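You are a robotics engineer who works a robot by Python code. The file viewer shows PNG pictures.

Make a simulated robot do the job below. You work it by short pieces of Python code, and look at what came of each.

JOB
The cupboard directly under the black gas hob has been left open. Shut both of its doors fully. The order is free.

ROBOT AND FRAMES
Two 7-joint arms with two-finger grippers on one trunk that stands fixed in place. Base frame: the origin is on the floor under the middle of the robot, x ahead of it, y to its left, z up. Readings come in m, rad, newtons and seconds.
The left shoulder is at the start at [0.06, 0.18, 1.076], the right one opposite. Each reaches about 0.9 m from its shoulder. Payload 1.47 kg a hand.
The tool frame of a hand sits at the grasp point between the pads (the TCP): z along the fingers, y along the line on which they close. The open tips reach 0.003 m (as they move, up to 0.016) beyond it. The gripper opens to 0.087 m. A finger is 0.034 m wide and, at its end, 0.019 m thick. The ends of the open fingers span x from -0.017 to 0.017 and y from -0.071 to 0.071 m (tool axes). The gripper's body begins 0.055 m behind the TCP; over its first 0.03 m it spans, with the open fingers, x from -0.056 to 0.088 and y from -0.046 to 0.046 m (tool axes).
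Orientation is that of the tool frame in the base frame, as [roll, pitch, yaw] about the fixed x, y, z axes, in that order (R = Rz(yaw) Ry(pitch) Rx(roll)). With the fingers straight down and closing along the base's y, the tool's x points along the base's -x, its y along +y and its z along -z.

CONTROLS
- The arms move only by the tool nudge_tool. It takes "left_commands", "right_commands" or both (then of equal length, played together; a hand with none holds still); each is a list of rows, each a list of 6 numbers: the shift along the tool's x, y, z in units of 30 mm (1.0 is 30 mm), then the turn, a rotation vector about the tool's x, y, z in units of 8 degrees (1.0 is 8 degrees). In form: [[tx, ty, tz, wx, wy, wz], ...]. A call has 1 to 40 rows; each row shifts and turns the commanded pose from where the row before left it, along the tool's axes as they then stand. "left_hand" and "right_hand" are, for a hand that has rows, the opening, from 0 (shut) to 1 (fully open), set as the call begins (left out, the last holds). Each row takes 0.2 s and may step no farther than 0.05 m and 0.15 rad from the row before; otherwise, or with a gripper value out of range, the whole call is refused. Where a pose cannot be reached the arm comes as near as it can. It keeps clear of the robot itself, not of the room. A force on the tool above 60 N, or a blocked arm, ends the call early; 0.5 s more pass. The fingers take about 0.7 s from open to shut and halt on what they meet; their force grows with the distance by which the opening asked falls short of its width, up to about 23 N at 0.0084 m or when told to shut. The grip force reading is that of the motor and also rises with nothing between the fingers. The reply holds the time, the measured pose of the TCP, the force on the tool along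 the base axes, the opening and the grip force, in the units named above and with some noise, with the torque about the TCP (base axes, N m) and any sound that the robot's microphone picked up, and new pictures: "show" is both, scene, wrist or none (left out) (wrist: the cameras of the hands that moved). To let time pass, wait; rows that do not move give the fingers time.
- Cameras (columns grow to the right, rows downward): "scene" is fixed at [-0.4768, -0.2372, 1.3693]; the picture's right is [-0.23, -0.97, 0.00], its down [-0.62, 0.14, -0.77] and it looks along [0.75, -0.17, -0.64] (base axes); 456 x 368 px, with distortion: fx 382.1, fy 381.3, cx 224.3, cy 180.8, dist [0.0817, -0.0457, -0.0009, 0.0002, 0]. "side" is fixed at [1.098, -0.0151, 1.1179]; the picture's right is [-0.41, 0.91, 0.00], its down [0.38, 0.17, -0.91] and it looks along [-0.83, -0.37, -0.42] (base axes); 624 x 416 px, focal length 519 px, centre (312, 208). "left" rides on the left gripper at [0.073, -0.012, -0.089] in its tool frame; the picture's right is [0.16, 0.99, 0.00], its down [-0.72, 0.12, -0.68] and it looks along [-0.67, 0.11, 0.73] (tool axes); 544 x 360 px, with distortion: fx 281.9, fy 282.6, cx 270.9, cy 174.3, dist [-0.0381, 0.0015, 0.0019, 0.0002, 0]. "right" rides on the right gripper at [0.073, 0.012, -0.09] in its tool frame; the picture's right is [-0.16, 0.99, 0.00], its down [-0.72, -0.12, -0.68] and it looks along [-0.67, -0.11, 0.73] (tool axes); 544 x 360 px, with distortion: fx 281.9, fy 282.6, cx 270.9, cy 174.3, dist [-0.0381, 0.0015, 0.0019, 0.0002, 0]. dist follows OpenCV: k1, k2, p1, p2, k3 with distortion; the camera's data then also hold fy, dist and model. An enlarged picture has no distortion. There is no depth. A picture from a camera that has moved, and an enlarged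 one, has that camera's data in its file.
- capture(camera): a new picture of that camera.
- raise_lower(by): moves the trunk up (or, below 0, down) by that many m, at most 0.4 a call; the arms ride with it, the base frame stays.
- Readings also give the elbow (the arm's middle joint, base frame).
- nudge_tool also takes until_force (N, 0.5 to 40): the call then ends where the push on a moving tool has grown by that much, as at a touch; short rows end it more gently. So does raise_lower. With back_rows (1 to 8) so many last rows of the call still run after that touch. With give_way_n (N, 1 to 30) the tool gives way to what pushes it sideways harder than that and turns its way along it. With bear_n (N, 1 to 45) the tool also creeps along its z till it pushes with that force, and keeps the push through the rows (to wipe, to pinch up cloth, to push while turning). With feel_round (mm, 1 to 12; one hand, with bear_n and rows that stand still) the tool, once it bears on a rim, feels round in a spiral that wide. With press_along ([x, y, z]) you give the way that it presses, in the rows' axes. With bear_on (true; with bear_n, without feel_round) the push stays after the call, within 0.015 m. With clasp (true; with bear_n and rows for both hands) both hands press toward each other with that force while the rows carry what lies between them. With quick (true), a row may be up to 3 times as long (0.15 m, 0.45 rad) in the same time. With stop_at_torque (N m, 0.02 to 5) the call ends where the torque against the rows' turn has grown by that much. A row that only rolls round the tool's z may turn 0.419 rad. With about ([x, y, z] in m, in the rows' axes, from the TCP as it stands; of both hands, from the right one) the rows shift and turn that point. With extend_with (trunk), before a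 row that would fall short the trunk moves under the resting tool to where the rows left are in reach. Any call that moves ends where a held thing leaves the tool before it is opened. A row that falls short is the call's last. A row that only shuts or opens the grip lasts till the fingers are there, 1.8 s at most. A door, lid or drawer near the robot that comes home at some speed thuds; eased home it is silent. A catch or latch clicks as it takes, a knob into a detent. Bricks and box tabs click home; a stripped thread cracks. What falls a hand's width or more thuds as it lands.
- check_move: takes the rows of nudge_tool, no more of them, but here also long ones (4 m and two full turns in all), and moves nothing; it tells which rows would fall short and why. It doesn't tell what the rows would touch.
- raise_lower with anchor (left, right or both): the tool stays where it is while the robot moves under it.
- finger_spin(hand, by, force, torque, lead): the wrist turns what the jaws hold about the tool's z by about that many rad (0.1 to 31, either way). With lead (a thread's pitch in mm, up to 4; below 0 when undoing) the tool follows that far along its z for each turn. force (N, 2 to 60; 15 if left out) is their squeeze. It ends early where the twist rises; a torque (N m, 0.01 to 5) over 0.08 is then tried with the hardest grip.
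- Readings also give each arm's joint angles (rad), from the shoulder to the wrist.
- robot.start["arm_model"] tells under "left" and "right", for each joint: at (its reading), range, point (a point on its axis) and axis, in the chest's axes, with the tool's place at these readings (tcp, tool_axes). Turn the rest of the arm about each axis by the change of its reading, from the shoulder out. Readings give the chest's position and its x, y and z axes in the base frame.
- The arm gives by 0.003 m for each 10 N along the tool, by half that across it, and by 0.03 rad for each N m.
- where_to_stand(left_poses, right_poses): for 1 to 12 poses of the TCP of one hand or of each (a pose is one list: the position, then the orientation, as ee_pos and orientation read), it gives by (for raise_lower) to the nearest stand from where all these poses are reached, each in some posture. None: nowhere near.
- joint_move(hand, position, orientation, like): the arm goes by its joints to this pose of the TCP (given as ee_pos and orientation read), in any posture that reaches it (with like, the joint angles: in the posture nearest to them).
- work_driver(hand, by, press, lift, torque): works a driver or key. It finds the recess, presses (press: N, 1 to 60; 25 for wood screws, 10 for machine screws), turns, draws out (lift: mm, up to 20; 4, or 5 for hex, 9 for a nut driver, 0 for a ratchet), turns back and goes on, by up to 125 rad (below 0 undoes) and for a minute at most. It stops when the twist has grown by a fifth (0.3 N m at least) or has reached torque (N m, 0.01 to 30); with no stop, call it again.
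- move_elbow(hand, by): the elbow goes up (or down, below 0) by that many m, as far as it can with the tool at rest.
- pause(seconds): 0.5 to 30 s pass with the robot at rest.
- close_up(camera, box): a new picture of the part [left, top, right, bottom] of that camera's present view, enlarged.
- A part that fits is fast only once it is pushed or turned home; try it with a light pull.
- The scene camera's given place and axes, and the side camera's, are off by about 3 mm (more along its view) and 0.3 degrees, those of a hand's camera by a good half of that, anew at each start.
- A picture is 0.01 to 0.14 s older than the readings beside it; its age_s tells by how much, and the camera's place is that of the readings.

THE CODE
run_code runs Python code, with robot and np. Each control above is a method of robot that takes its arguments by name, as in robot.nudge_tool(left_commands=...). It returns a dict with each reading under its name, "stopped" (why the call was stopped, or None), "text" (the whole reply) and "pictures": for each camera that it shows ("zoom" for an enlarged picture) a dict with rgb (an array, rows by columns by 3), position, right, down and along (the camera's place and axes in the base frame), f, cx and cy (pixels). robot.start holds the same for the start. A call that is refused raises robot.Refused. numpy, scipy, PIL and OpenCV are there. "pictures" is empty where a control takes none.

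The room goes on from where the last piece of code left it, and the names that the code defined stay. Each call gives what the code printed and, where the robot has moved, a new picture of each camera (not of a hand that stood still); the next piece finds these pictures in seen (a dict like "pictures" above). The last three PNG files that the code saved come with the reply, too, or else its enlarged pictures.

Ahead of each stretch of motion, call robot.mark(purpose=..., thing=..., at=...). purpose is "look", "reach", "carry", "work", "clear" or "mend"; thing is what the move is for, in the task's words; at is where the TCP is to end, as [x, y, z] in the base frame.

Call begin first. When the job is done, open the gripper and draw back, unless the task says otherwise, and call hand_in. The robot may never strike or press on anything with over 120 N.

Request:
begin()

```text
The code runs in /workdir/runs/start0.
clock: 0.0
left_ee_pos: [0.5942, -0.0352, 0.965]
left_orientation: [3.141, -0.001, -3.14]
left_force: [0.3, 0.0, -0.7]
left_torque: [-0.02, 0.02, -0.04]
left_grip_width: 0.0869
left_gripper_force: 0.2
left_joint angles: [-0.478, 0.895, -0.115, 1.412, -0.278, 0.995, 0.571]
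left_elbow: [0.3359, 0.1191, 1.3068]
right_ee_pos: [0.3027, -0.3968, 0.965]
right_orientation: [-3.141, 0.001, 3.141]
right_force: [-0.2, -0.8, -0.5]
right_torque: [-0.03, 0.02, -0.04]
right_grip_width: 0.0868
right_gripper_force: 0.0
right_joint angles: [0.562, -0.005, -0.066, 2.37, -0.496, 0.623, -0.246]
right_elbow: [0.0892, -0.3224, 1.4113]
trunk travel left (down, up): [-0.075, 0.155]
chest position: [0.0301, 0.0002, 1.075]
chest axes: [[1.0, 0.0, 0.0], [0.0, 1.0, 0.0], [0.0, 0.0, 1.0]]
at 0 s; pictures: scene, right, left, side
```

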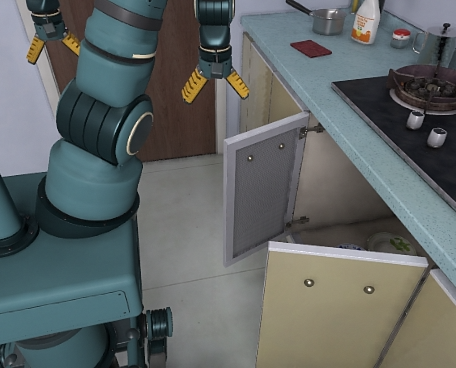

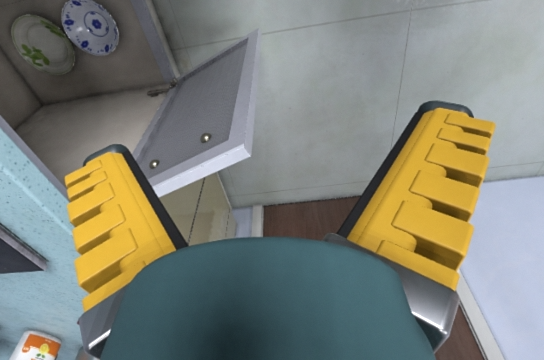

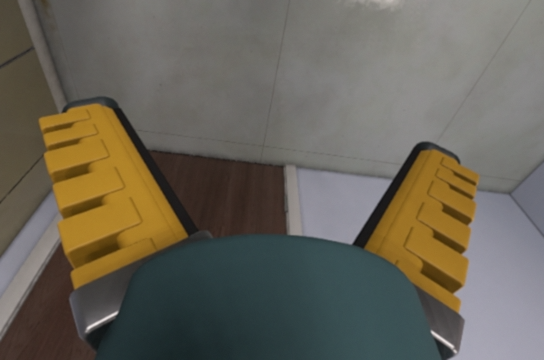

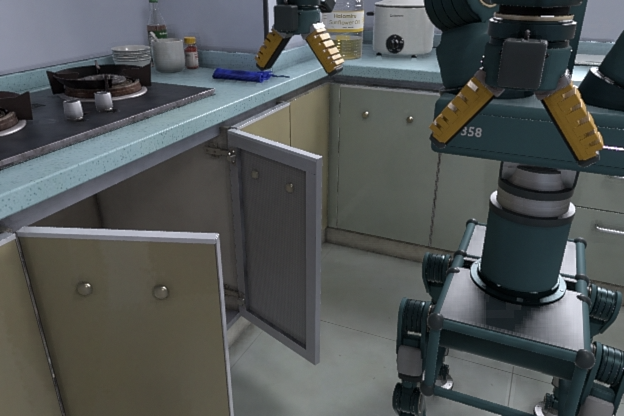

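```python
import numpy as np, cv2
from PIL import Image
print(robot.start.keys())
for k,v in robot.start['pictures'].items():
    print(k,{kk:(vv if kk!='rgb' else vv.shape) for kk,vv in v.items()})
print(robot.start['arm_model'])
P=robot.start['pictures']
for k in ['scene','side','right']:
    im=Image.fromarray(P[k]['rgb']); im=im.resize((im.width*3,im.height*3),Image.LANCZOS); im.save(f'{k}_big.png')
```

```text
dict_keys(['stopped', 'text', 'clock', 'left_ee_pos', 'left_orientation', 'left_force', 'left_torque', 'left_grip_width', 'left_gripper_force', 'left_joint angles', 'left_elbow', 'right_ee_pos', 'right_orientation', 'right_force', 'right_torque', 'right_grip_width', 'right_gripper_force', 'right_joint angles', 'right_elbow', 'trunk travel left (down, up)', 'chest position', 'chest axes', 'pictures', 'arm_model'])
scene {'position': array([-0.4768, -0.2372,  1.3693]), 'right': array([-0.2262, -0.9741,  0.    ]), 'down': array([-0.6203,  0.144 , -0.7711]), 'along': array([ 0.7511, -0.1744, -0.6368]), 'f': 382.1, 'cx': 224.3, 'cy': 180.8, 'fy': 381.3, 'dist': array([ 0.0817, -0.0457, -0.0009,  0.0002,  0.    ]), 'model': 'radial', 'age_s': 0.075, 'rgb': (368, 456, 3)}
right {'position': array([ 0.228 , -0.3848,  1.0549]), 'right': array([ 1.579e-01,  9.874e-01, -5.000e-04]), 'down': array([ 0.724 , -0.1154,  0.6801]), 'along': array([ 0.6715, -0.1079, -0.7331]), 'f': 281.9, 'cx': 270.9, 'cy': 174.3, 'fy': 282.6, 'dist': array([-0.0381,  0.0015,  0.0019,  0.0002,  0.    ]), 'model': 'radial', 'age_s': 0.027, 'rgb': (360, 544, 3)}
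left {'position': array([ 0.5214, -0.0473,  1.0536]), 'right': array([-1.580e-01,  9.874e-01,  5.000e-04]), 'down': array([0.7232, 0.1153, 0.6809]), 'along': array([ 0.6724,  0.108 , -0.7323]), 'f': 281.9, 'cx': 270.9, 'cy': 174.3, 'fy': 282.6, 'dist': array([-0.0381,  0.0015,  0.0019,  0.0002,  0.    ]), 'model': 'radial', 'age_s': 0.026, 'rgb': (360, 544, 3)}
side {'position': array([ 1.098 , -0.0151,  1.1179]), 'right': array([-0.4084,  0.9128,  0.    ]), 'down': array([ 0.3839,  0.1718, -0.9073]), 'along': array([-0.8281, -0.3705, -0.4206]), 'f': 519.1, 'cx': 312.0, 'cy': 208.0, 'age_s': 0.063, 'rgb': (416, 624, 3)}
{'left': {'at': [-0.47892, 0.895, -0.11467, 1.41267, -0.27733, 0.99501, 0.5709], 'range': [[-2.25147, 2.25147], [-1.46608, 2.05949], [-2.56563, 2.56563], [0.03491, 2.56563], [-2.86234, 2.86234], [-2.00713, 2.00713], [-3.00197, 3.00197]], 'point': [[0.03, 0.1229, -0.1556], [0.03, 0.1797, 0.0], [0.1056, 0.1662, 0.0776], [0.3047, 0.1184, 0.2338], [0.4027, 0.0677, 0.2056], [0.5639, -0.0359, 0.0812], [0.5639, -0.0359, 0.0112]], 'axis': [[0.0, 0.3429, 0.9394], [0.4608, 0.8337, -0.3043], [-0.6924, 0.1232, -0.7109], [0.3942, 0.8898, -0.2298], [-0.7058, 0.4532, 0.5445], [0.5403, 0.8415, -0.0001], [0.0, 0.0001, 1.0]], 'slides': [False, False, False, False, False, False, False], 'tcp': [0.5639, -0.0359, -0.1113], 'tool_axes': [[-1.0, -0.0001, 0.0], [-0.0001, 1.0, -0.0001], [0.0, -0.0001, -1.0]]}, 'right': {'at': [0.56235, -0.00471, -0.06632, 2.37051, -0.49532, 0.62361, -0.24539], 'range': [[-2.25147, 2.25147], [-1.46608, 2.05949], [-2.56563, 2.56563], [0.03491, 2.56563], [-2.86234, 2.86234], [-2.00713, 2.00713], [-3.00197, 3.00197]], 'point': [[0.03, -0.1229, -0.1556], [0.03, -0.1797, 0.0], [0.0296, -0.2169, 0.1027], [0.0589, -0.3244, 0.3349], [0.1415, -0.3635, 0.2669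], [0.2709, -0.3959, 0.0814], [0.2709, -0.3959, 0.0114]], 'axis': [[0.0, 0.3429, -0.9394], [0.5332, 0.7947, 0.2901], [-0.004, -0.3405, 0.9402], [0.5881, 0.7597, 0.2776], [0.5665, -0.1419, -0.8117], [0.243, 0.97, 0.0001], [0.0, 0.0001, -1.0]], 'slides': [False, False, False, False, False, False, False], 'tcp': [0.2709, -0.3959, -0.111], 'tool_axes': [[-1.0, 0.0, 0.0], [0.0, 1.0, 0.0001], [0.0, 0.0001, -1.0]]}}
at 0 s; pictures: scene_big.png, side_big.png, right_big.png
```

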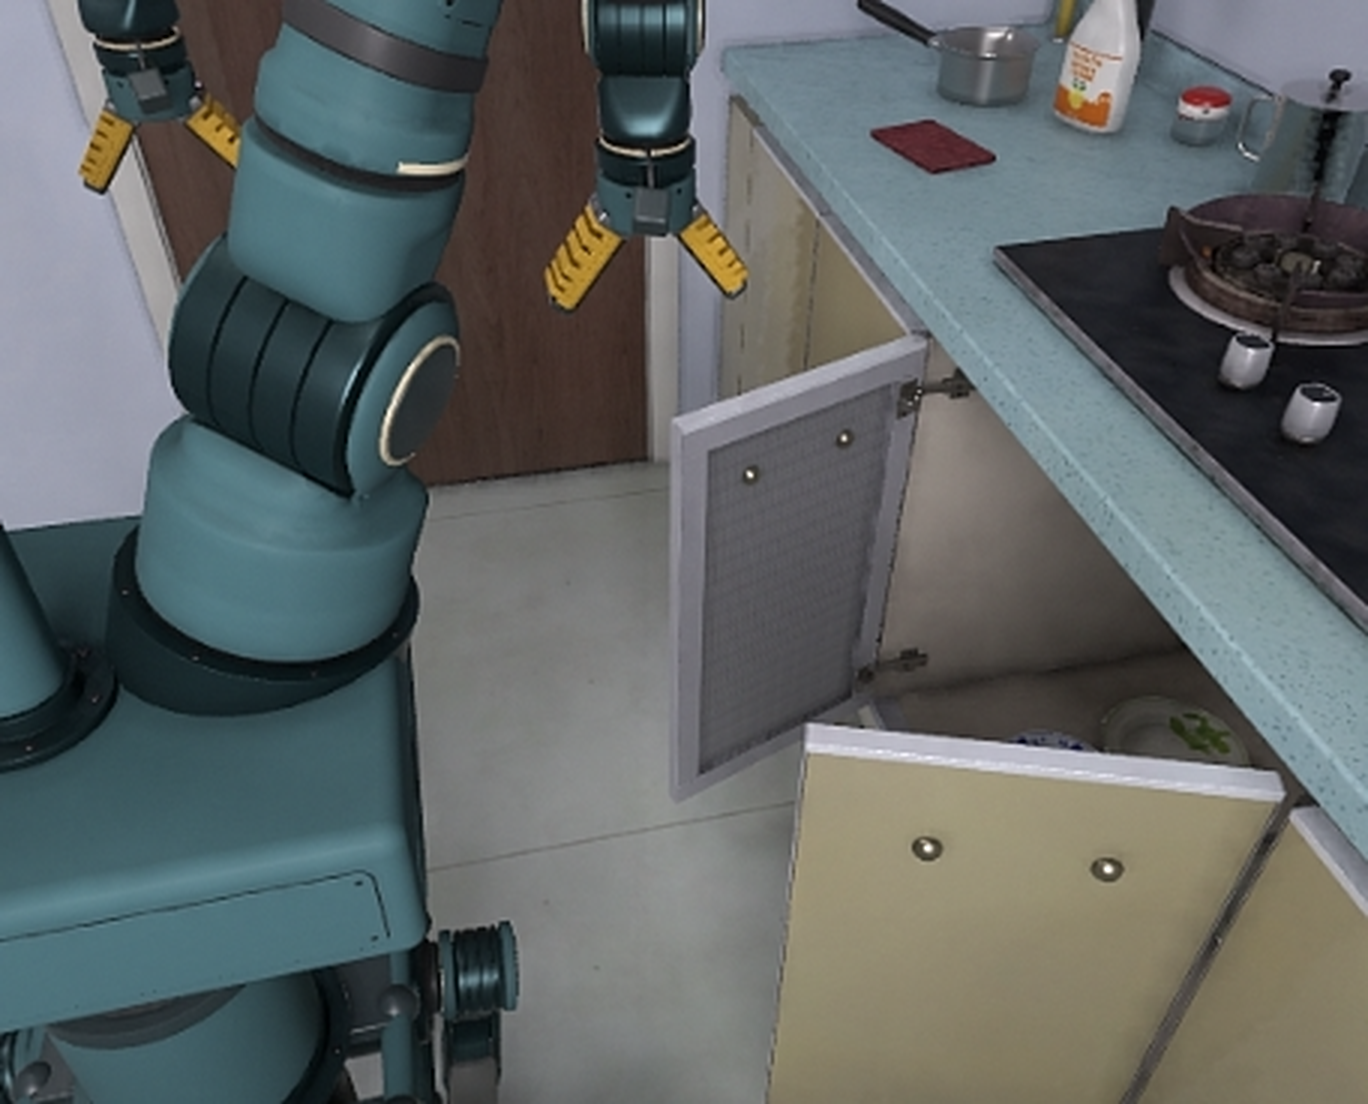

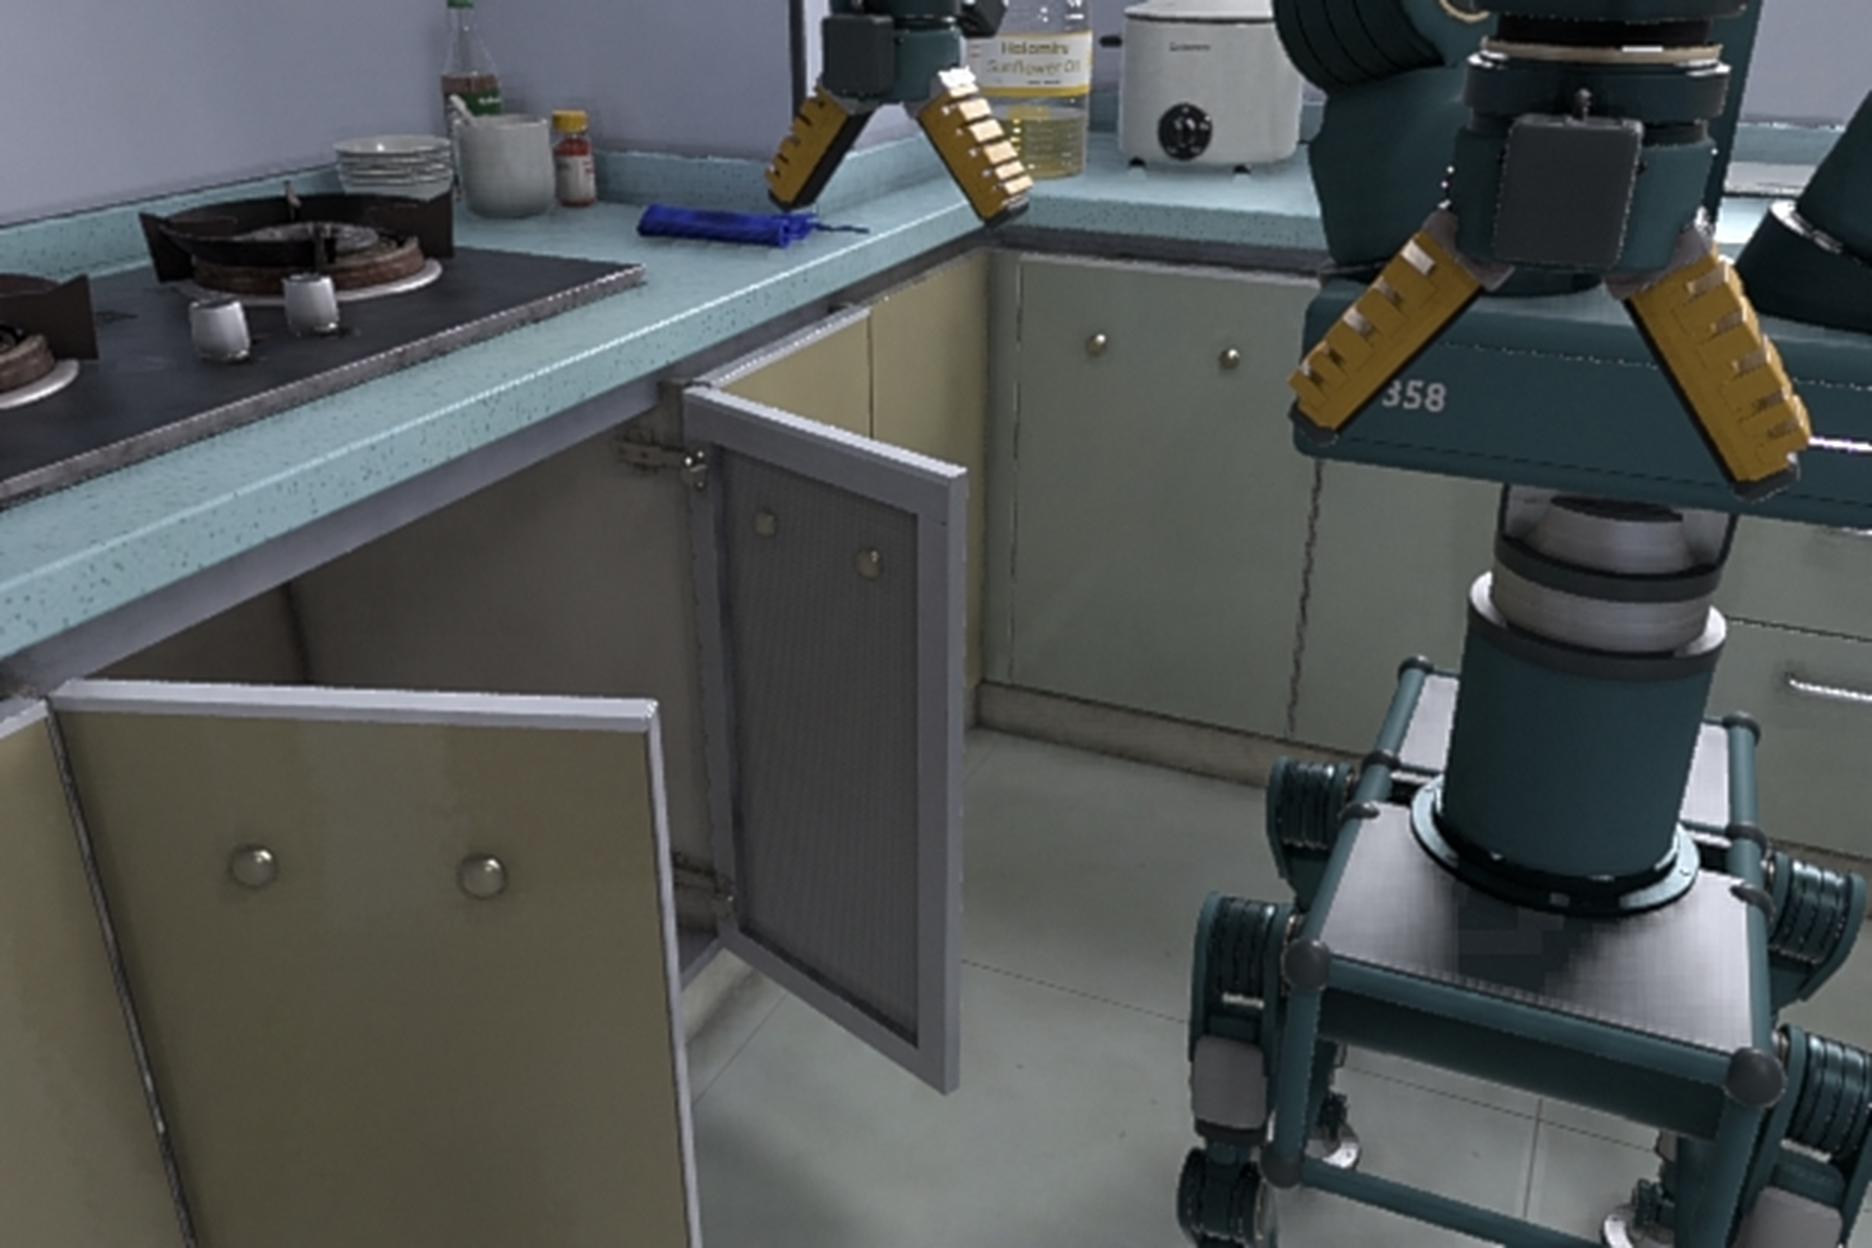

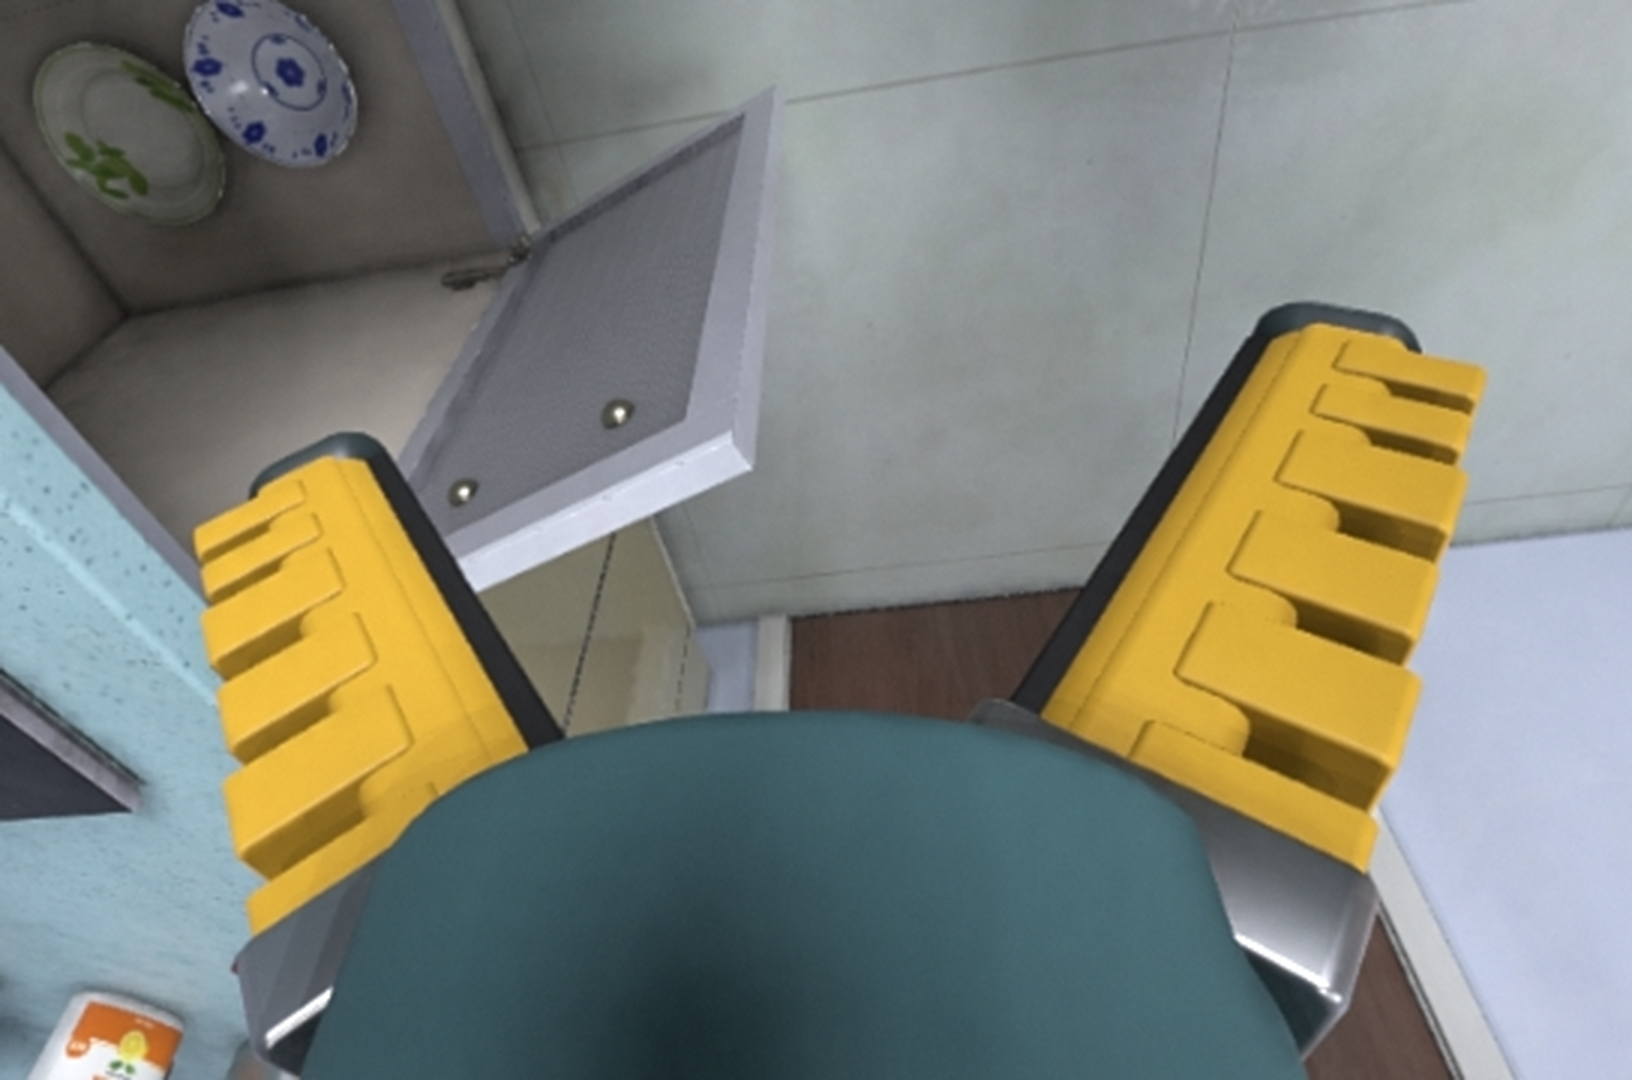

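```python
Z={}
def zoom(cam,box,name=None):
    r=robot.close_up(camera=cam,box=box); p=r['pictures']['zoom']
    if name: Z[name]=p; Image.fromarray(p['rgb']).save(name+'.png')
    print(name,{kk:(vv if kk!='rgb' else vv.shape) for kk,vv in p.items()})
    return p
zoom('scene',[210,90,340,195],'sA')
zoom('scene',[250,215,450,345],'sB')
zoom('side',[200,100,350,200],'dB')
```

```text
sA {'position': array([-0.4768, -0.2372,  1.3693]), 'right': array([-0.2262, -0.9741,  0.    ]), 'down': array([-0.6203,  0.144 , -0.7711]), 'along': array([ 0.7511, -0.1744, -0.6368]), 'f': 1348.3, 'cx': 50.4, 'cy': 320.8, 'age_s': 0.075, 'rgb': (373, 456, 3)}
sB {'position': array([-0.4768, -0.2372,  1.3693]), 'right': array([-0.2262, -0.9741,  0.    ]), 'down': array([-0.6203,  0.144 , -0.7711]), 'along': array([ 0.7511, -0.1744, -0.6368]), 'f': 892.0, 'cx': -59.3, 'cy': -42.8, 'age_s': 0.075, 'rgb': (373, 456, 3)}
dB {'position': array([ 1.098 , -0.0151,  1.1179]), 'right': array([-0.4084,  0.9128,  0.    ]), 'down': array([ 0.3839,  0.1718, -0.9073]), 'along': array([-0.8281, -0.3705, -0.4206]), 'f': 2159.6, 'cx': 465.9, 'cy': 449.3, 'age_s': 0.063, 'rgb': (416, 624, 3)}
at 0 s; pictures: sA.png, sB.png, dB.png
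```

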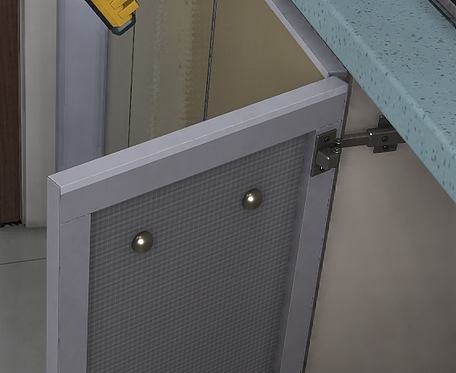

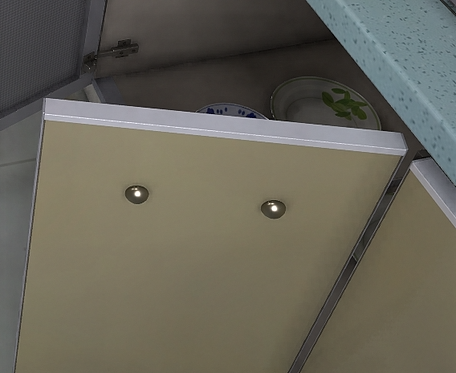

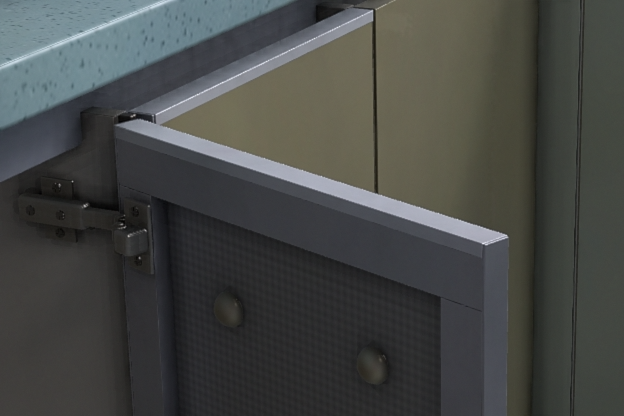

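```python
zoom('side',[0,200,240,360],'dA')
zoom('side',[0,205,60,245],'dA0')
zoom('side',[180,215,240,255],'dA1')
```

```text
dA {'position': array([ 1.098 , -0.0151,  1.1179]), 'right': array([-0.4084,  0.9128,  0.    ]), 'down': array([ 0.3839,  0.1718, -0.9073]), 'along': array([-0.8281, -0.3705, -0.4206]), 'f': 1349.8, 'cx': 811.2, 'cy': 20.8, 'age_s': 0.063, 'rgb': (416, 624, 3)}
dA0 {'position': array([ 1.098 , -0.0151,  1.1179]), 'right': array([-0.4084,  0.9128,  0.    ]), 'down': array([ 0.3839,  0.1718, -0.9073]), 'along': array([-0.8281, -0.3705, -0.4206]), 'f': 5399.0, 'cx': 3244.8, 'cy': 31.2, 'age_s': 0.063, 'rgb': (416, 624, 3)}
dA1 {'position': array([ 1.098 , -0.0151,  1.1179]), 'right': array([-0.4084,  0.9128,  0.    ]), 'down': array([ 0.3839,  0.1718, -0.9073]), 'along': array([-0.8281, -0.3705, -0.4206]), 'f': 5399.0, 'cx': 1372.8, 'cy': -72.8, 'age_s': 0.063, 'rgb': (416, 624, 3)}
at 0 s; pictures: dA.png, dA0.png, dA1.png
```

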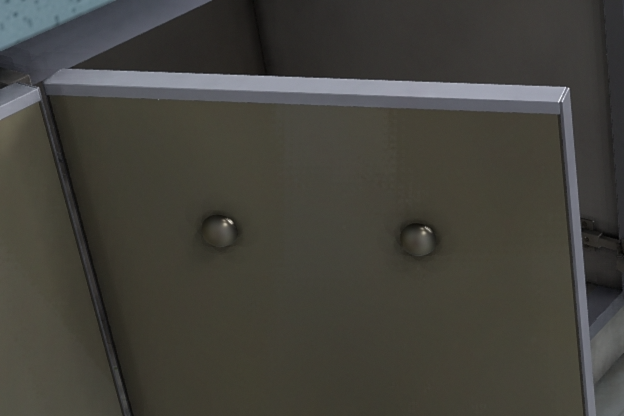

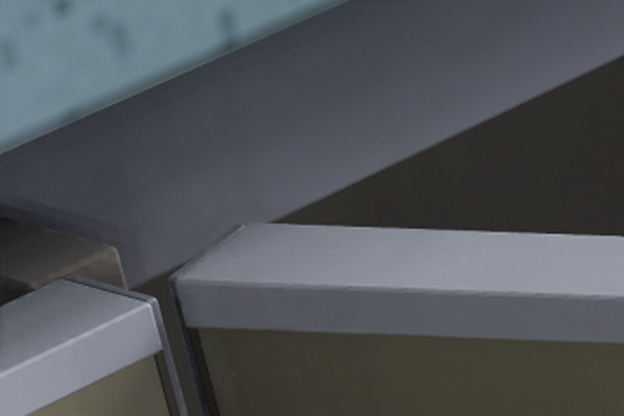

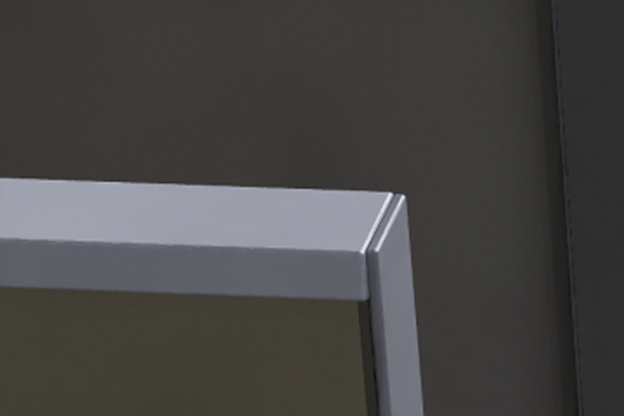

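```python
def ray(p,u,v):
    if 'dist' in p:
        K=np.array([[p['f'],0,p['cx']],[0,p['fy'],p['cy']],[0,0,1]])
        x,y=cv2.undistortPoints(np.array([[[u,v]]],float),K,np.array(p['dist'])).ravel()
    else:
        x=(u-p['cx'])/p['f']; y=(v-p['cy'])/p['f']
    d=np.array(p['along'])+x*np.array(p['right'])+y*np.array(p['down'])
    return np.array(p['position']),d/np.linalg.norm(d)
def tri(*rs):
    A=np.zeros((3,3));b=np.zeros(3)
    for o,d in rs:
        M=np.eye(3)-np.outer(d,d);A+=M;b+=M@o
    X=np.linalg.solve(A,b)
    return X,[round(float(np.linalg.norm(np.cross(X-o,d))),4) for o,d in rs]
def onz(r,z):
    o,d=r; return o+d*(z-o[2])/d[2]
def proj(p,X):
    d=np.array(X)-p['position']
    c=np.array([d@p['right'],d@p['down'],d@p['along']])
    if 'dist' in p:
        K=np.array([[p['f'],0,p['cx']],[0,p['fy'],p['cy']],[0,0,1]])
        return cv2.projectPoints(c[None],np.zeros(3),np.zeros(3),K,np.array(p['dist']))[0].ravel()
    return np.array([p['cx']+p['f']*c[0]/c[2],p['cy']+p['f']*c[1]/c[2]])
np.set_printoptions(precision=4,suppress=True)
R0=P['right']
# Door A = far (forward) door, Door B = near (rear) door
print('A free outer',tri(ray(Z['sA'],48,177),ray(Z['dA1'],376,251),ray(R0,752/3-.33,468/3-.33)))
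print('A free inner',tri(ray(Z['sA'],60,186),ray(Z['dA1'],404,196),ray(R0,732/3-.33,431/3-.33)))
print('A hinge outer',tri(ray(Z['sA'],334,76),ray(Z['dA0'],174,278)))
print('A hinge inner',tri(ray(Z['sA'],348,84),ray(Z['dA0'],245,224)))
print('B free outer',tri(ray(Z['sB'],43,113),ray(Z['dB'],508,236)))
print('B free inner',tri(ray(Z['sB'],44,98),ray(Z['dB'],484,245)))
print('B hinge outer',tri(ray(Z['sB'],407,149),ray(Z['dB'],138,119)))
print('B hinge inner',tri(ray(Z['sB'],401,133),ray(Z['dB'],115,125)))
```

```text
A free outer (array([ 0.4876, -0.4584,  0.7194]), [0.0035, 0.0011, 0.0035])
A free inner (array([ 0.4678, -0.4648,  0.7185]), [0.0007, 0.0007, 0.0007])
A hinge outer (array([ 0.5991, -0.7731,  0.7173]), [0.0031, 0.0031])
A hinge inner (array([ 0.5809, -0.7799,  0.7173]), [0.0028, 0.0028])
B free outer (array([ 0.0446, -0.4591,  0.7183]), [0.0017, 0.0017])
B free inner (array([ 0.0626, -0.4659,  0.7179]), [0.0016, 0.0016])
B hinge outer (array([-0.0694, -0.7706,  0.7174]), [0.0026, 0.0026])
B hinge inner (array([-0.0516, -0.7769,  0.7172]), [0.0028, 0.0028])
at 0 s; pictures: none, as the robot has not moved
```

```python
print('nbr fwd outer', tri(ray(Z['sA'],329,73),ray(Z['dA0'],155,299)))
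print('nbr fwd outer z', onz(ray(Z['sA'],329,73),0.718),onz(ray(Z['dA0'],155,299),0.718))
print('nbr rear', tri(ray(Z['sB'],412,165),ray(Z['dB'],157,114)), onz(ray(Z['sB'],412,165),0.718), onz(ray(Z['dB'],157,114),0.718),onz(ray(Z['dB'],374,10),0.718))
zoom('scene',[230,0,456,183],'sC')
zoom('side',[0,60,260,233],'dC')
zoom('scene',[330,200,456,302],'sD')
```

```text
nbr fwd outer (array([ 0.6052, -0.7702,  0.7173]), [0.0028, 0.0028])
nbr fwd outer z [ 0.5998 -0.7662  0.718 ] [ 0.6039 -0.7747  0.718 ]
nbr rear (array([-0.0854, -0.7654,  0.7167]), [0.0033, 0.0033]) [-0.0882 -0.7601  0.718 ] [-0.0875 -0.7695  0.718 ] [-0.4078 -0.7678  0.718 ]
sC {'position': array([-0.4768, -0.2372,  1.3693]), 'right': array([-0.2262, -0.9741,  0.    ]), 'down': array([-0.6203,  0.144 , -0.7711]), 'along': array([ 0.7511, -0.1744, -0.6368]), 'f': 788.8, 'cx': -11.7, 'cy': 367.8, 'age_s': 0.075, 'rgb': (373, 456, 3)}
dC {'position': array([ 1.098 , -0.0151,  1.1179]), 'right': array([-0.4084,  0.9128,  0.    ]), 'down': array([ 0.3839,  0.1718, -0.9073]), 'along': array([-0.8281, -0.3705, -0.4206]), 'f': 1245.9, 'cx': 748.8, 'cy': 355.6, 'age_s': 0.063, 'rgb': (416, 624, 3)}
sD {'position': array([-0.4768, -0.2372,  1.3693]), 'right': array([-0.2262, -0.9741,  0.    ]), 'down': array([-0.6203,  0.144 , -0.7711]), 'along': array([ 0.7511, -0.1744, -0.6368]), 'f': 1407.0, 'cx': -381.2, 'cy': -69.7, 'age_s': 0.075, 'rgb': (373, 456, 3)}
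at 0 s; pictures: sC.png, dC.png, sD.png
```

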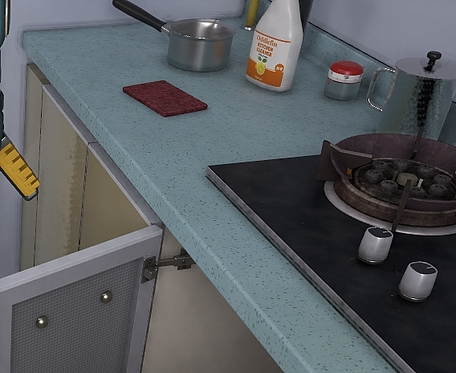

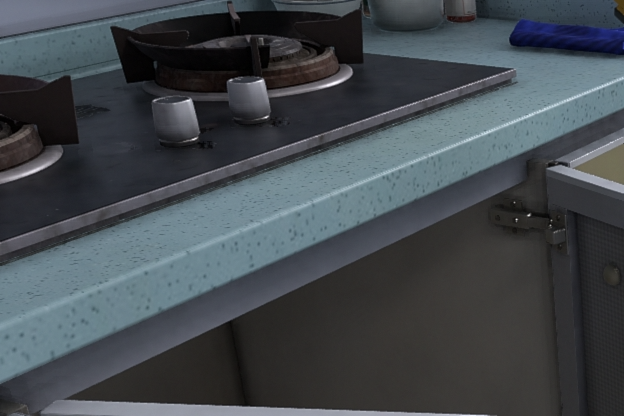

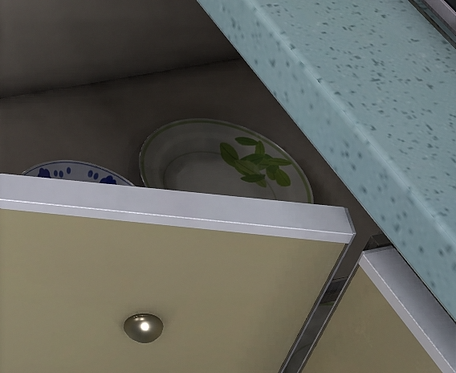

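```python
def line2(p1,a1,b1,p2,a2,b2):
    o1,d1=ray(p1,*a1);_,e1=ray(p1,*b1);o2,d2=ray(p2,*a2);_,e2=ray(p2,*b2)
    n1=np.cross(d1,e1);n2=np.cross(d2,e2)
    out=[]
    for x in (0,0.5):
        out.append(np.linalg.solve(np.array([n1,n2,[1,0,0]]),[n1@o1,n2@o2,x]))
    return out
print('lower',line2(Z['sD'],(198,0),(456,315),Z['dC'],(0,383),(624,107)))
print('upper',line2(Z['sD'],(250,0),(456,235),Z['dC'],(0,326),(624,79)))
def yz(p,u,v):
    o,d=ray(p,u,v);return o[1:],d[1:]
def tri2(a,b):
    t=np.linalg.solve(np.array([a[1],-b[1]]).T,b[0]-a[0]);return a[0]+t[0]*a[1]
print(tri2(yz(Z['sD'],198,0),yz(Z['dC'],0,383)),tri2(yz(Z['sD'],456,315),yz(Z['dC'],624,107)))
print(tri2(yz(Z['sD'],250,0),yz(Z['dC'],0,326)),tri2(yz(Z['sD'],456,235),yz(Z['dC'],624,79)))
print('knob',tri(ray(Z['sC'],378,232),ray(Z['dC'],172,101)),tri(ray(Z['sC'],421,267),ray(Z['dC'],245,81)))
# studs
def onplane(r,p0,n):
    o,d=r;return o+d*((np.array(p0)-o)@n)/(d@n)
nA=np.cross([0.4876-.5991,-.4584+.7731,0],[0,0,1]);nA/=np.linalg.norm(nA)
print(nA,[onplane(ray(Z['dA'],*uv),[0.4876,-0.4584,0.718],nA) for uv in [(219,231),(418,240)]])
nB=np.cross([0.0446+.0694,-.4591+.7706,0],[0,0,1]);nB/=np.linalg.norm(nB)
print(nB,[onplane(ray(Z['sB'],*uv),[0.0446,-0.4591,0.718],nB) for uv in [(136,194),(273,209)]])
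print('door bottom',tri(ray(P['scene'],678/3-.33,800/3-.33),ray(R0,775/3-.33,90/3-.33)))
zoom('right',[0,0,272,180],'rA')
```

```text
lower [array([ 0.    , -0.746 ,  0.7653]), array([ 0.5   , -0.7424,  0.7676])]
upper [array([ 0.    , -0.7505,  0.7966]), array([ 0.5   , -0.7359,  0.8056])]
[-0.7443  0.7669] [-0.7471  0.7645]
[-0.7445  0.8026] [-0.7548  0.7937]
knob (array([ 0.2941, -0.941 ,  0.8518]), [0.0032, 0.0032]) (array([ 0.2059, -0.9408,  0.8521]), [0.0031, 0.0031])
[ 0.9426  0.334  -0.    ] [array([ 0.5678, -0.6848,  0.6122]), array([ 0.5224, -0.5566,  0.6125])]
[ 0.9391 -0.3437  0.    ] [array([ 0.0099, -0.554 ,  0.6065]), array([-0.0368, -0.6816,  0.6048])]
door bottom (array([ 0.4818, -0.4664,  0.1008]), [0.0009, 0.0009])
rA {'position': array([ 0.228 , -0.3848,  1.0549]), 'right': array([ 0.1579,  0.9874, -0.0005]), 'down': array([ 0.724 , -0.1154,  0.6801]), 'along': array([ 0.6715, -0.1079, -0.7331]), 'f': 530.1, 'cx': 540.5, 'cy': 347.6, 'age_s': 0.027, 'rgb': (358, 544, 3)}
at 0 s; pictures: rA.png
```

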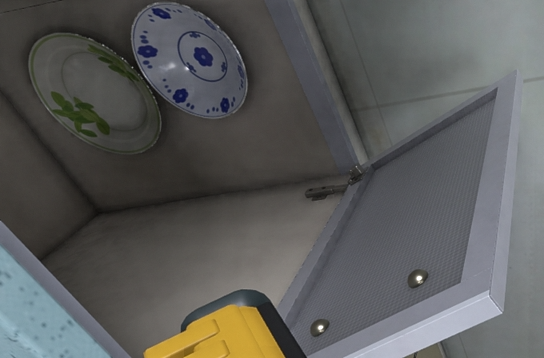

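```python
from scipy.spatial.transform import Rotation as Ro, Slerp
def Rof(r,h='right'): return Ro.from_euler('xyz',r[h+'_orientation']).as_matrix()
RV=np.diag([-1.,1,-1])
H={'A':np.array([0.598,-0.769]),'B':np.array([-0.0685,-0.768])}   # points on the outer face, near the hinges
S={'A':1,'B':-1}
TH0={'A':70.5,'B':69.9}
def axes(d,th):
    t=np.radians(th);s=S[d]
    return np.array([-s*np.cos(t),np.sin(t),0]),np.array([s*np.sin(t),np.cos(t),0])
def ori(d,th):
    f=np.clip(th/70,0,1.1)
    a=np.radians(52-24*f); ph=np.radians(52*f)*S[d]
    z=np.array([-np.sin(a)*np.sin(ph),-np.sin(a)*np.cos(ph),-np.cos(a)])
    ax=np.cross([0,0,-1],z);ax/=np.linalg.norm(ax)
    return Ro.from_rotvec(ax*a).as_matrix()@RV
TIP=np.array([[x,y,0.014] for x in(-.015,.015) for y in (-.017,.017)])
def push_pose(d,th,gap=0,r=0.28,z=0.685):
    u,n=axes(d,th);R=ori(d,th)
    off=np.max(-(TIP@R.T)@n)
    p=np.array([*H[d],z])+u*r+n*(off+gap)
    return p,R
def box(x,y,z,n=6):
    g=np.stack(np.meshgrid(np.linspace(*x,n),np.linspace(*y,n),np.linspace(*z,n)),-1).reshape(-1,3);return g
FING=np.array([[x,s*(0.019+(0.016-z)/0.071*0.022),z] for x in(-.017,0,.017) for s in(-1,0,1) for z in np.linspace(-.055,.016,12)])
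BODY=np.vstack([box((-.056,.088),(-.046,.046),(-.085,-.055),9),box((-.06,.10),(-.055,.055),(-.13,-.085),9),box((-.06,.06),(-.065,.065),(-.25,-.13),9)])
def dbox(q,lo,hi): return np.min(np.linalg.norm(np.maximum(np.maximum(np.array(lo)-q,q-np.array(hi)),0),axis=1))
def ddoor(pts,d,th):
    u,n=axes(d,th);q=pts-np.array([*H[d],0]);q=np.c_[q@u,q@n,q[:,2]]
    return dbox(q,[0,-.02,.1],[.34,0,.719])
def clear(p,R,thA,thB):
    o=[]
    for m in (FING,BODY):
        w=m@R.T+p
        o+=[ddoor(w,'A',thA),ddoor(w,'B',thB),dbox(w,[-2,-1.4,.763],[2,-.742,.805])]
    return np.array(o)
def rows_of(p,R,poses):
    rows=[]
    for q,Q in poses:
        rows.append([*(R.T@(q-p)/0.03),*(Ro.from_matrix(R.T@Q).as_rotvec()/np.radians(8))]);p,R=q,Q
    return [[float(x) for x in r] for r in rows]
def bez(pts,R0_,R1_,n,rot=(0,1)):
    from math import comb
    pts=np.array(pts,float);k=len(pts)-1
    t=np.linspace(0,1,400);C=sum(comb(k,i)*((1-t)**(k-i)*t**i)[:,None]*pts[i] for i in range(k+1))
    L=np.r_[0,np.cumsum(np.linalg.norm(np.diff(C,axis=0),axis=1))]
    v=np.minimum(1,np.minimum((np.arange(n)+.7)/3,(n-np.arange(n)-.3)/4));s=np.cumsum(v)/v.sum()
    sl=Slerp([0,1],Ro.from_matrix([R0_,R1_]))
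    return [(np.array([np.interp(x*L[-1],L,C[:,j]) for j in range(3)]),sl(np.clip((x-rot[0])/(rot[1]-rot[0]),0,1)).as_matrix()) for x in s]
last=robot.start
p0=np.array(last['right_ee_pos']);Rr=Rof(last)
pa,Ra=push_pose('A',TH0['A'],gap=0.025)
appA=bez([p0,[0.47,-0.43,0.94],[0.60,-0.47,0.86],pa],Rr,Ra,15)
for p,R in appA: print(p,clear(p,R,70.5,70))
arcA=[push_pose('A',t) for t in np.linspace(70.5,0,8)]
for t,(p,R) in zip(np.linspace(70.5,0,8),arcA): print(round(t),p,clear(p,R,t,70))
pb,Rb=push_pose('B',TH0['B'],gap=0.025)
trB=bez([arcA[-1][0],[0.30,-0.58,0.76],[0.10,-0.50,0.90],[-0.08,-0.47,0.87],pb],arcA[-1][1],Rb,19)
for p,R in trB: print(p,clear(p,R,0,70))
arcB=[push_pose('B',t) for t in np.linspace(69.9,0,8)]
for t,(p,R) in zip(np.linspace(70,0,8),arcB): print(round(t),p,clear(p,R,0,t))
allp=appA[1::2]+[appA[-1]]+arcA+trB[1::2]+[trB[-1]]+arcB
print(len(allp))
print(robot.check_move(right_commands=rows_of(p0,Rr,allp))['text'])
```

```text
[ 0.3112 -0.3985  0.9637] [0.2695 0.3249 0.3544 0.3155 0.3392 0.3665]
[ 0.3317 -0.4027  0.96  ] [0.2559 0.3369 0.3488 0.3054 0.3484 0.3613]
[ 0.364  -0.4097  0.9528] [0.2354 0.3565 0.3393 0.2906 0.3638 0.3521]
[ 0.3992 -0.4177  0.9425] [0.2142 0.3787 0.3275 0.2755 0.3812 0.3402]
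[ 0.4333 -0.4262  0.9293] [0.1952 0.4006 0.3145 0.2597 0.3982 0.3264]
[ 0.4658 -0.435   0.9127] [0.1758 0.4211 0.3004 0.244  0.4142 0.3107]
[ 0.4958 -0.4441  0.8919] [0.155  0.4395 0.2855 0.226  0.4281 0.2932]
[ 0.5218 -0.4533  0.8665] [0.1337 0.455  0.2709 0.2044 0.4387 0.2744]
[ 0.5421 -0.4623  0.8363] [0.1086 0.4663 0.2578 0.1782 0.4449 0.256 ]
[ 0.5553 -0.4705  0.8022] [0.082  0.4725 0.2464 0.1481 0.446  0.2405]
[ 0.5608 -0.4776  0.7658] [0.055  0.4736 0.2374 0.1149 0.4422 0.2306]
[ 0.5597 -0.483   0.7316] [0.0339 0.4711 0.2327 0.0827 0.4352 0.225 ]
[ 0.5557 -0.4863  0.7067] [0.0278 0.4669 0.2304 0.0589 0.4288 0.2229]
[ 0.552  -0.4882  0.6913] [0.0237 0.4632 0.2298 0.0442 0.4243 0.2218]
[ 0.5503 -0.4888  0.685 ] [0.0219 0.4614 0.2299 0.0383 0.4224 0.2216]
70 [ 0.5268 -0.4972  0.685 ] [0.     0.4383 0.2216 0.0272 0.3984 0.2133]
60 [ 0.4818 -0.513   0.685 ] [0.     0.3947 0.2112 0.0314 0.3517 0.205 ]
50 [ 0.4396 -0.5366  0.685 ] [0.     0.3569 0.1929 0.0343 0.3067 0.1872]
40 [ 0.4015 -0.5677  0.685 ] [0.     0.3289 0.1662 0.0379 0.2639 0.1623]
30 [ 0.3692 -0.6055  0.685 ] [0.     0.3078 0.1325 0.0415 0.2286 0.1312]
20 [ 0.3438 -0.6491  0.685 ] [0.     0.2942 0.0949 0.0449 0.2091 0.0948]
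10 [ 0.3264 -0.6969  0.685 ] [0.     0.2907 0.0558 0.0484 0.197  0.0544]
0 [ 0.318  -0.7475  0.685 ] [0.     0.2967 0.0173 0.0513 0.1956 0.0124]
[ 0.317  -0.7394  0.6887] [0.0052 0.2928 0.0212 0.0592 0.1917 0.0174]
[ 0.3131 -0.7202  0.6983] [0.0242 0.2823 0.0308 0.0784 0.1815 0.034 ]
[ 0.3032 -0.6912  0.7146] [0.0529 0.2625 0.0456 0.109  0.1645 0.0598]
[ 0.2875 -0.6616  0.7335] [0.0838 0.238  0.0618 0.1418 0.1463 0.0859]
[ 0.2676 -0.6347  0.7525] [0.1142 0.2127 0.0825 0.1735 0.1283 0.11  ]
[ 0.2442 -0.6104  0.7709] [0.1444 0.1883 0.1061 0.2038 0.1109 0.1333]
[ 0.2178 -0.5882  0.7881] [0.1736 0.1663 0.1281 0.2327 0.1019 0.1552]
[ 0.1889 -0.5682  0.8037] [0.2034 0.1474 0.1482 0.2602 0.0967 0.1752]
[ 0.1578 -0.5499  0.8171] [0.2339 0.1263 0.1666 0.2863 0.1003 0.1931]
[ 0.1247 -0.5333  0.8276] [0.2647 0.1061 0.1838 0.3124 0.111  0.2085]
[ 0.0898 -0.5183  0.8339] [0.2953 0.0931 0.1993 0.338  0.1253 0.221 ]
[ 0.0538 -0.505   0.8344] [0.3248 0.0886 0.2126 0.362  0.1368 0.23  ]
[ 0.0182 -0.4939  0.8254] [0.3512 0.0837 0.2231 0.382  0.1409 0.2343]
[-0.0116 -0.4864  0.8028] [0.3699 0.0722 0.2307 0.3928 0.1324 0.2334]
[-0.0272 -0.4837  0.7681] [0.3764 0.0535 0.2338 0.3903 0.1092 0.2304]
[-0.0286 -0.4846  0.7327] [0.374  0.0349 0.2349 0.3793 0.082  0.2273]
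[-0.0243 -0.4863  0.7071] [0.3695 0.0281 0.2329 0.3689 0.0611 0.2241]
[-0.0201 -0.4877  0.6914] [0.3655 0.0236 0.2312 0.3619 0.048  0.2219]
[-0.018  -0.4883  0.685 ] [0.3637 0.0214 0.2307 0.359  0.0424 0.2214]
70 [ 0.0055 -0.4969  0.685 ] [0.3412 0.     0.2222 0.3369 0.027  0.2128]
60 [ 0.0499 -0.513   0.685 ] [0.2998 0.     0.2114 0.3024 0.0312 0.2035]
50 [ 0.0916 -0.5368  0.685 ] [0.2557 0.     0.1929 0.2653 0.0358 0.1868]
40 [ 0.1292 -0.5679  0.685 ] [0.2091 0.     0.1661 0.2257 0.0397 0.1613]
30 [ 0.1611 -0.6056  0.685 ] [0.1605 0.     0.1325 0.1839 0.0428 0.1302]
20 [ 0.1861 -0.6488  0.685 ] [0.1106 0.     0.0951 0.1401 0.0456 0.0941]
10 [ 0.2032 -0.6963  0.685 ] [0.0614 0.     0.0563 0.0953 0.0484 0.0544]
0 [ 0.2115 -0.7465  0.685 ] [0.0295 0.     0.018  0.0521 0.0513 0.0131]
34
right hand would fall short: row 21, 22, 23 (row 21: joint 4 at its end (1 is at the shoulder); short by 0.011 m and 0.017 rad; another posture of the arm reaches the last pose; with extend_with the robot looks for a place from which the rows are in reach)
at 0 s; pictures: scene, side
```

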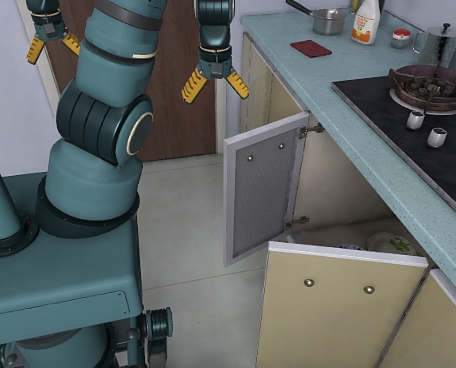

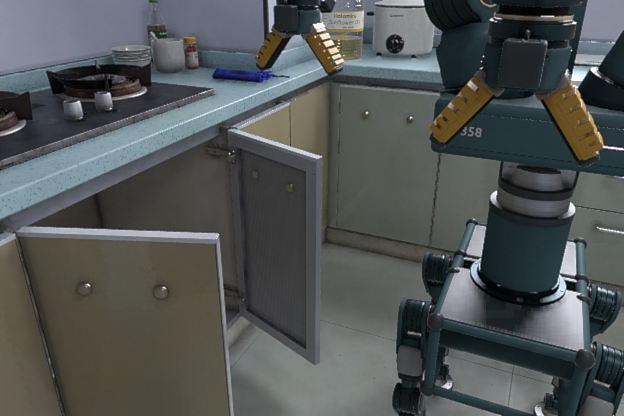

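```python
def ori(d,th):
    f=np.clip(th/70,0,1.1)
    a=np.radians(58-23*f); ph=np.radians(56*f)*S[d]
    z=np.array([-np.sin(a)*np.sin(ph),-np.sin(a)*np.cos(ph),-np.cos(a)])
    ax=np.cross([0,0,-1],z);ax/=np.linalg.norm(ax)
    return Ro.from_rotvec(ax*a).as_matrix()@RV
def push_pose(d,th,gap=0,r=0.285,z=0.668):
    u,n=axes(d,th);R=ori(d,th)
    off=np.max(-(TIP@R.T)@n)
    p=np.array([*H[d],z])+u*r+n*(off+gap)
    return p,R
pa,Ra=push_pose('A',TH0['A'],gap=0.025)
appA=bez([p0,[0.47,-0.43,0.92],[0.60,-0.47,0.83],pa],Rr,Ra,15)
for p,R in appA: print(p,clear(p,R,70.5,70))
arcA=[push_pose('A',t) for t in np.linspace(70.5,0,8)]
for t,(p,R) in zip(np.linspace(70.5,0,8),arcA): print(round(t),p,clear(p,R,t,70))
pb,Rb=push_pose('B',TH0['B'],gap=0.025)
trB=bez([arcA[-1][0],[0.30,-0.60,0.72],[0.10,-0.60,0.87],[-0.10,-0.55,0.85],pb],arcA[-1][1],Rb,19)
for p,R in trB: print(p,clear(p,R,0,70))
arcB=[push_pose('B',t) for t in np.linspace(69.9,0,8)]
for t,(p,R) in zip(np.linspace(70,0,8),arcB): print(round(t),p,clear(p,R,0,t))
allp=appA[1::2]+[appA[-1]]+arcA+trB[1::2]+[trB[-1]]+arcB
print(robot.check_move(right_commands=rows_of(p0,Rr,allp))['text'])
```

```text
[ 0.311  -0.3985  0.9627] [0.2688 0.3242 0.354  0.3144 0.3386 0.3659]
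[ 0.3312 -0.4026  0.9568] [0.2533 0.3344 0.3476 0.3019 0.3463 0.3595]
[ 0.3628 -0.4094  0.9462] [0.2297 0.3515 0.3369 0.2833 0.3597 0.3484]
[ 0.3971 -0.4172  0.9325] [0.2051 0.3715 0.3242 0.2642 0.3754 0.3348]
[ 0.4303 -0.4253  0.9165] [0.1826 0.3918 0.3109 0.2447 0.3913 0.32  ]
[ 0.462  -0.4337  0.8978] [0.1605 0.4113 0.2971 0.2262 0.4069 0.304 ]
[ 0.4914 -0.4423  0.8757] [0.1374 0.4295 0.2833 0.2079 0.4213 0.287 ]
[ 0.5174 -0.451   0.8497] [0.1163 0.4456 0.2704 0.187  0.4334 0.2698]
[ 0.5385 -0.4595  0.8197] [0.0929 0.4586 0.2588 0.1629 0.4422 0.2539]
[ 0.553  -0.4673  0.7857] [0.0685 0.4671 0.2489 0.1355 0.4464 0.2416]
[ 0.5596 -0.474   0.7493] [0.0451 0.4705 0.242  0.1049 0.4457 0.2342]
[ 0.5589 -0.4791  0.7147] [0.033  0.469  0.2383 0.0746 0.4409 0.2307]
[ 0.5547 -0.482   0.6898] [0.0281 0.4645 0.2375 0.0532 0.4356 0.2293]
[ 0.5507 -0.4835  0.6743] [0.0238 0.4604 0.2386 0.0388 0.4316 0.23  ]
[ 0.5488 -0.4841  0.668 ] [0.0218 0.4584 0.2394 0.0328 0.4299 0.2308]
70 [ 0.5253 -0.4924  0.668 ] [0.     0.4352 0.2312 0.0205 0.4058 0.2225]
60 [ 0.4793 -0.5087  0.668 ] [0.     0.3905 0.2211 0.0235 0.3565 0.2146]
50 [ 0.4361 -0.533   0.668 ] [0.     0.3517 0.2033 0.0278 0.3087 0.1982]
40 [ 0.3974 -0.5649  0.668 ] [0.     0.3232 0.1764 0.0319 0.2642 0.1733]
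30 [ 0.3645 -0.6036  0.668 ] [0.     0.304  0.1432 0.0356 0.2259 0.1425]
20 [ 0.3388 -0.648   0.668 ] [0.     0.2897 0.107  0.0391 0.2037 0.1067]
10 [ 0.3214 -0.6967  0.668 ] [0.     0.286  0.0702 0.0428 0.1908 0.0677]
0 [ 0.313  -0.7481  0.668 ] [0.     0.2923 0.0363 0.0464 0.19   0.0313]
[ 0.3121 -0.7401  0.671 ] [0.0051 0.2885 0.0382 0.0541 0.186  0.0332]
[ 0.308  -0.7215  0.6793] [0.0234 0.2778 0.0456 0.0726 0.1748 0.0429]
[ 0.2961 -0.6949  0.695 ] [0.0495 0.2568 0.0554 0.1007 0.153  0.0624]
[ 0.2766 -0.6705  0.7143] [0.0735 0.2293 0.0634 0.1294 0.127  0.0827]
[ 0.2524 -0.6508  0.7337] [0.0957 0.1996 0.0712 0.1558 0.1041 0.0984]
[ 0.225  -0.6346  0.7521] [0.1183 0.1708 0.0824 0.1806 0.0853 0.1108]
[ 0.1952 -0.6209  0.7688] [0.1432 0.1446 0.0952 0.2046 0.0695 0.122 ]
[ 0.1637 -0.6088  0.7835] [0.171  0.1227 0.1072 0.2282 0.0655 0.1325]
[ 0.1308 -0.5975  0.7955] [0.2006 0.105  0.1183 0.2532 0.0678 0.1422]
[ 0.0968 -0.5865  0.8042] [0.2314 0.0845 0.1293 0.2795 0.0783 0.1509]
[ 0.0622 -0.575   0.8085] [0.2628 0.0667 0.1408 0.3063 0.0938 0.1589]
[ 0.0278 -0.5622  0.8065] [0.294  0.0594 0.1537 0.3326 0.1056 0.1665]
[-0.0036 -0.5472  0.7951] [0.323  0.0541 0.1689 0.3557 0.1101 0.1751]
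[-0.0259 -0.5302  0.7719] [0.3457 0.0444 0.1862 0.3714 0.1029 0.1873]
[-0.034  -0.5134  0.7404] [0.359  0.0358 0.2061 0.3769 0.0852 0.2012]
[-0.0309 -0.4997  0.7095] [0.365  0.0297 0.2226 0.3756 0.067  0.2144]
[-0.0244 -0.4908  0.6873] [0.3663 0.0264 0.2317 0.3726 0.054  0.223 ]
[-0.0189 -0.4856  0.6736] [0.3662 0.023  0.2377 0.3704 0.0443 0.2292]
[-0.0164 -0.4836  0.668 ] [0.3659 0.0213 0.2403 0.3694 0.04   0.2317]
70 [ 0.007  -0.4922  0.668 ] [0.3436 0.     0.2318 0.3472 0.0201 0.2232]
60 [ 0.0525 -0.5087  0.668 ] [0.3018 0.     0.2214 0.3121 0.0257 0.2144]
50 [ 0.0951 -0.5332  0.668 ] [0.2571 0.     0.2033 0.2741 0.0299 0.1982]
40 [ 0.1333 -0.5651  0.668 ] [0.21   0.     0.1763 0.2334 0.0335 0.1732]
30 [ 0.1657 -0.6037  0.668 ] [0.1607 0.     0.1432 0.19   0.0369 0.1422]
20 [ 0.1911 -0.6478  0.668 ] [0.11   0.     0.1072 0.1443 0.0399 0.1068]
10 [ 0.2082 -0.6961  0.668 ] [0.0593 0.     0.0707 0.0968 0.0427 0.0683]
0 [ 0.2165 -0.7471  0.668 ] [0.0245 0.     0.0369 0.0474 0.0464 0.0319]
every row is in reach
at 0 s; pictures: scene, side
```

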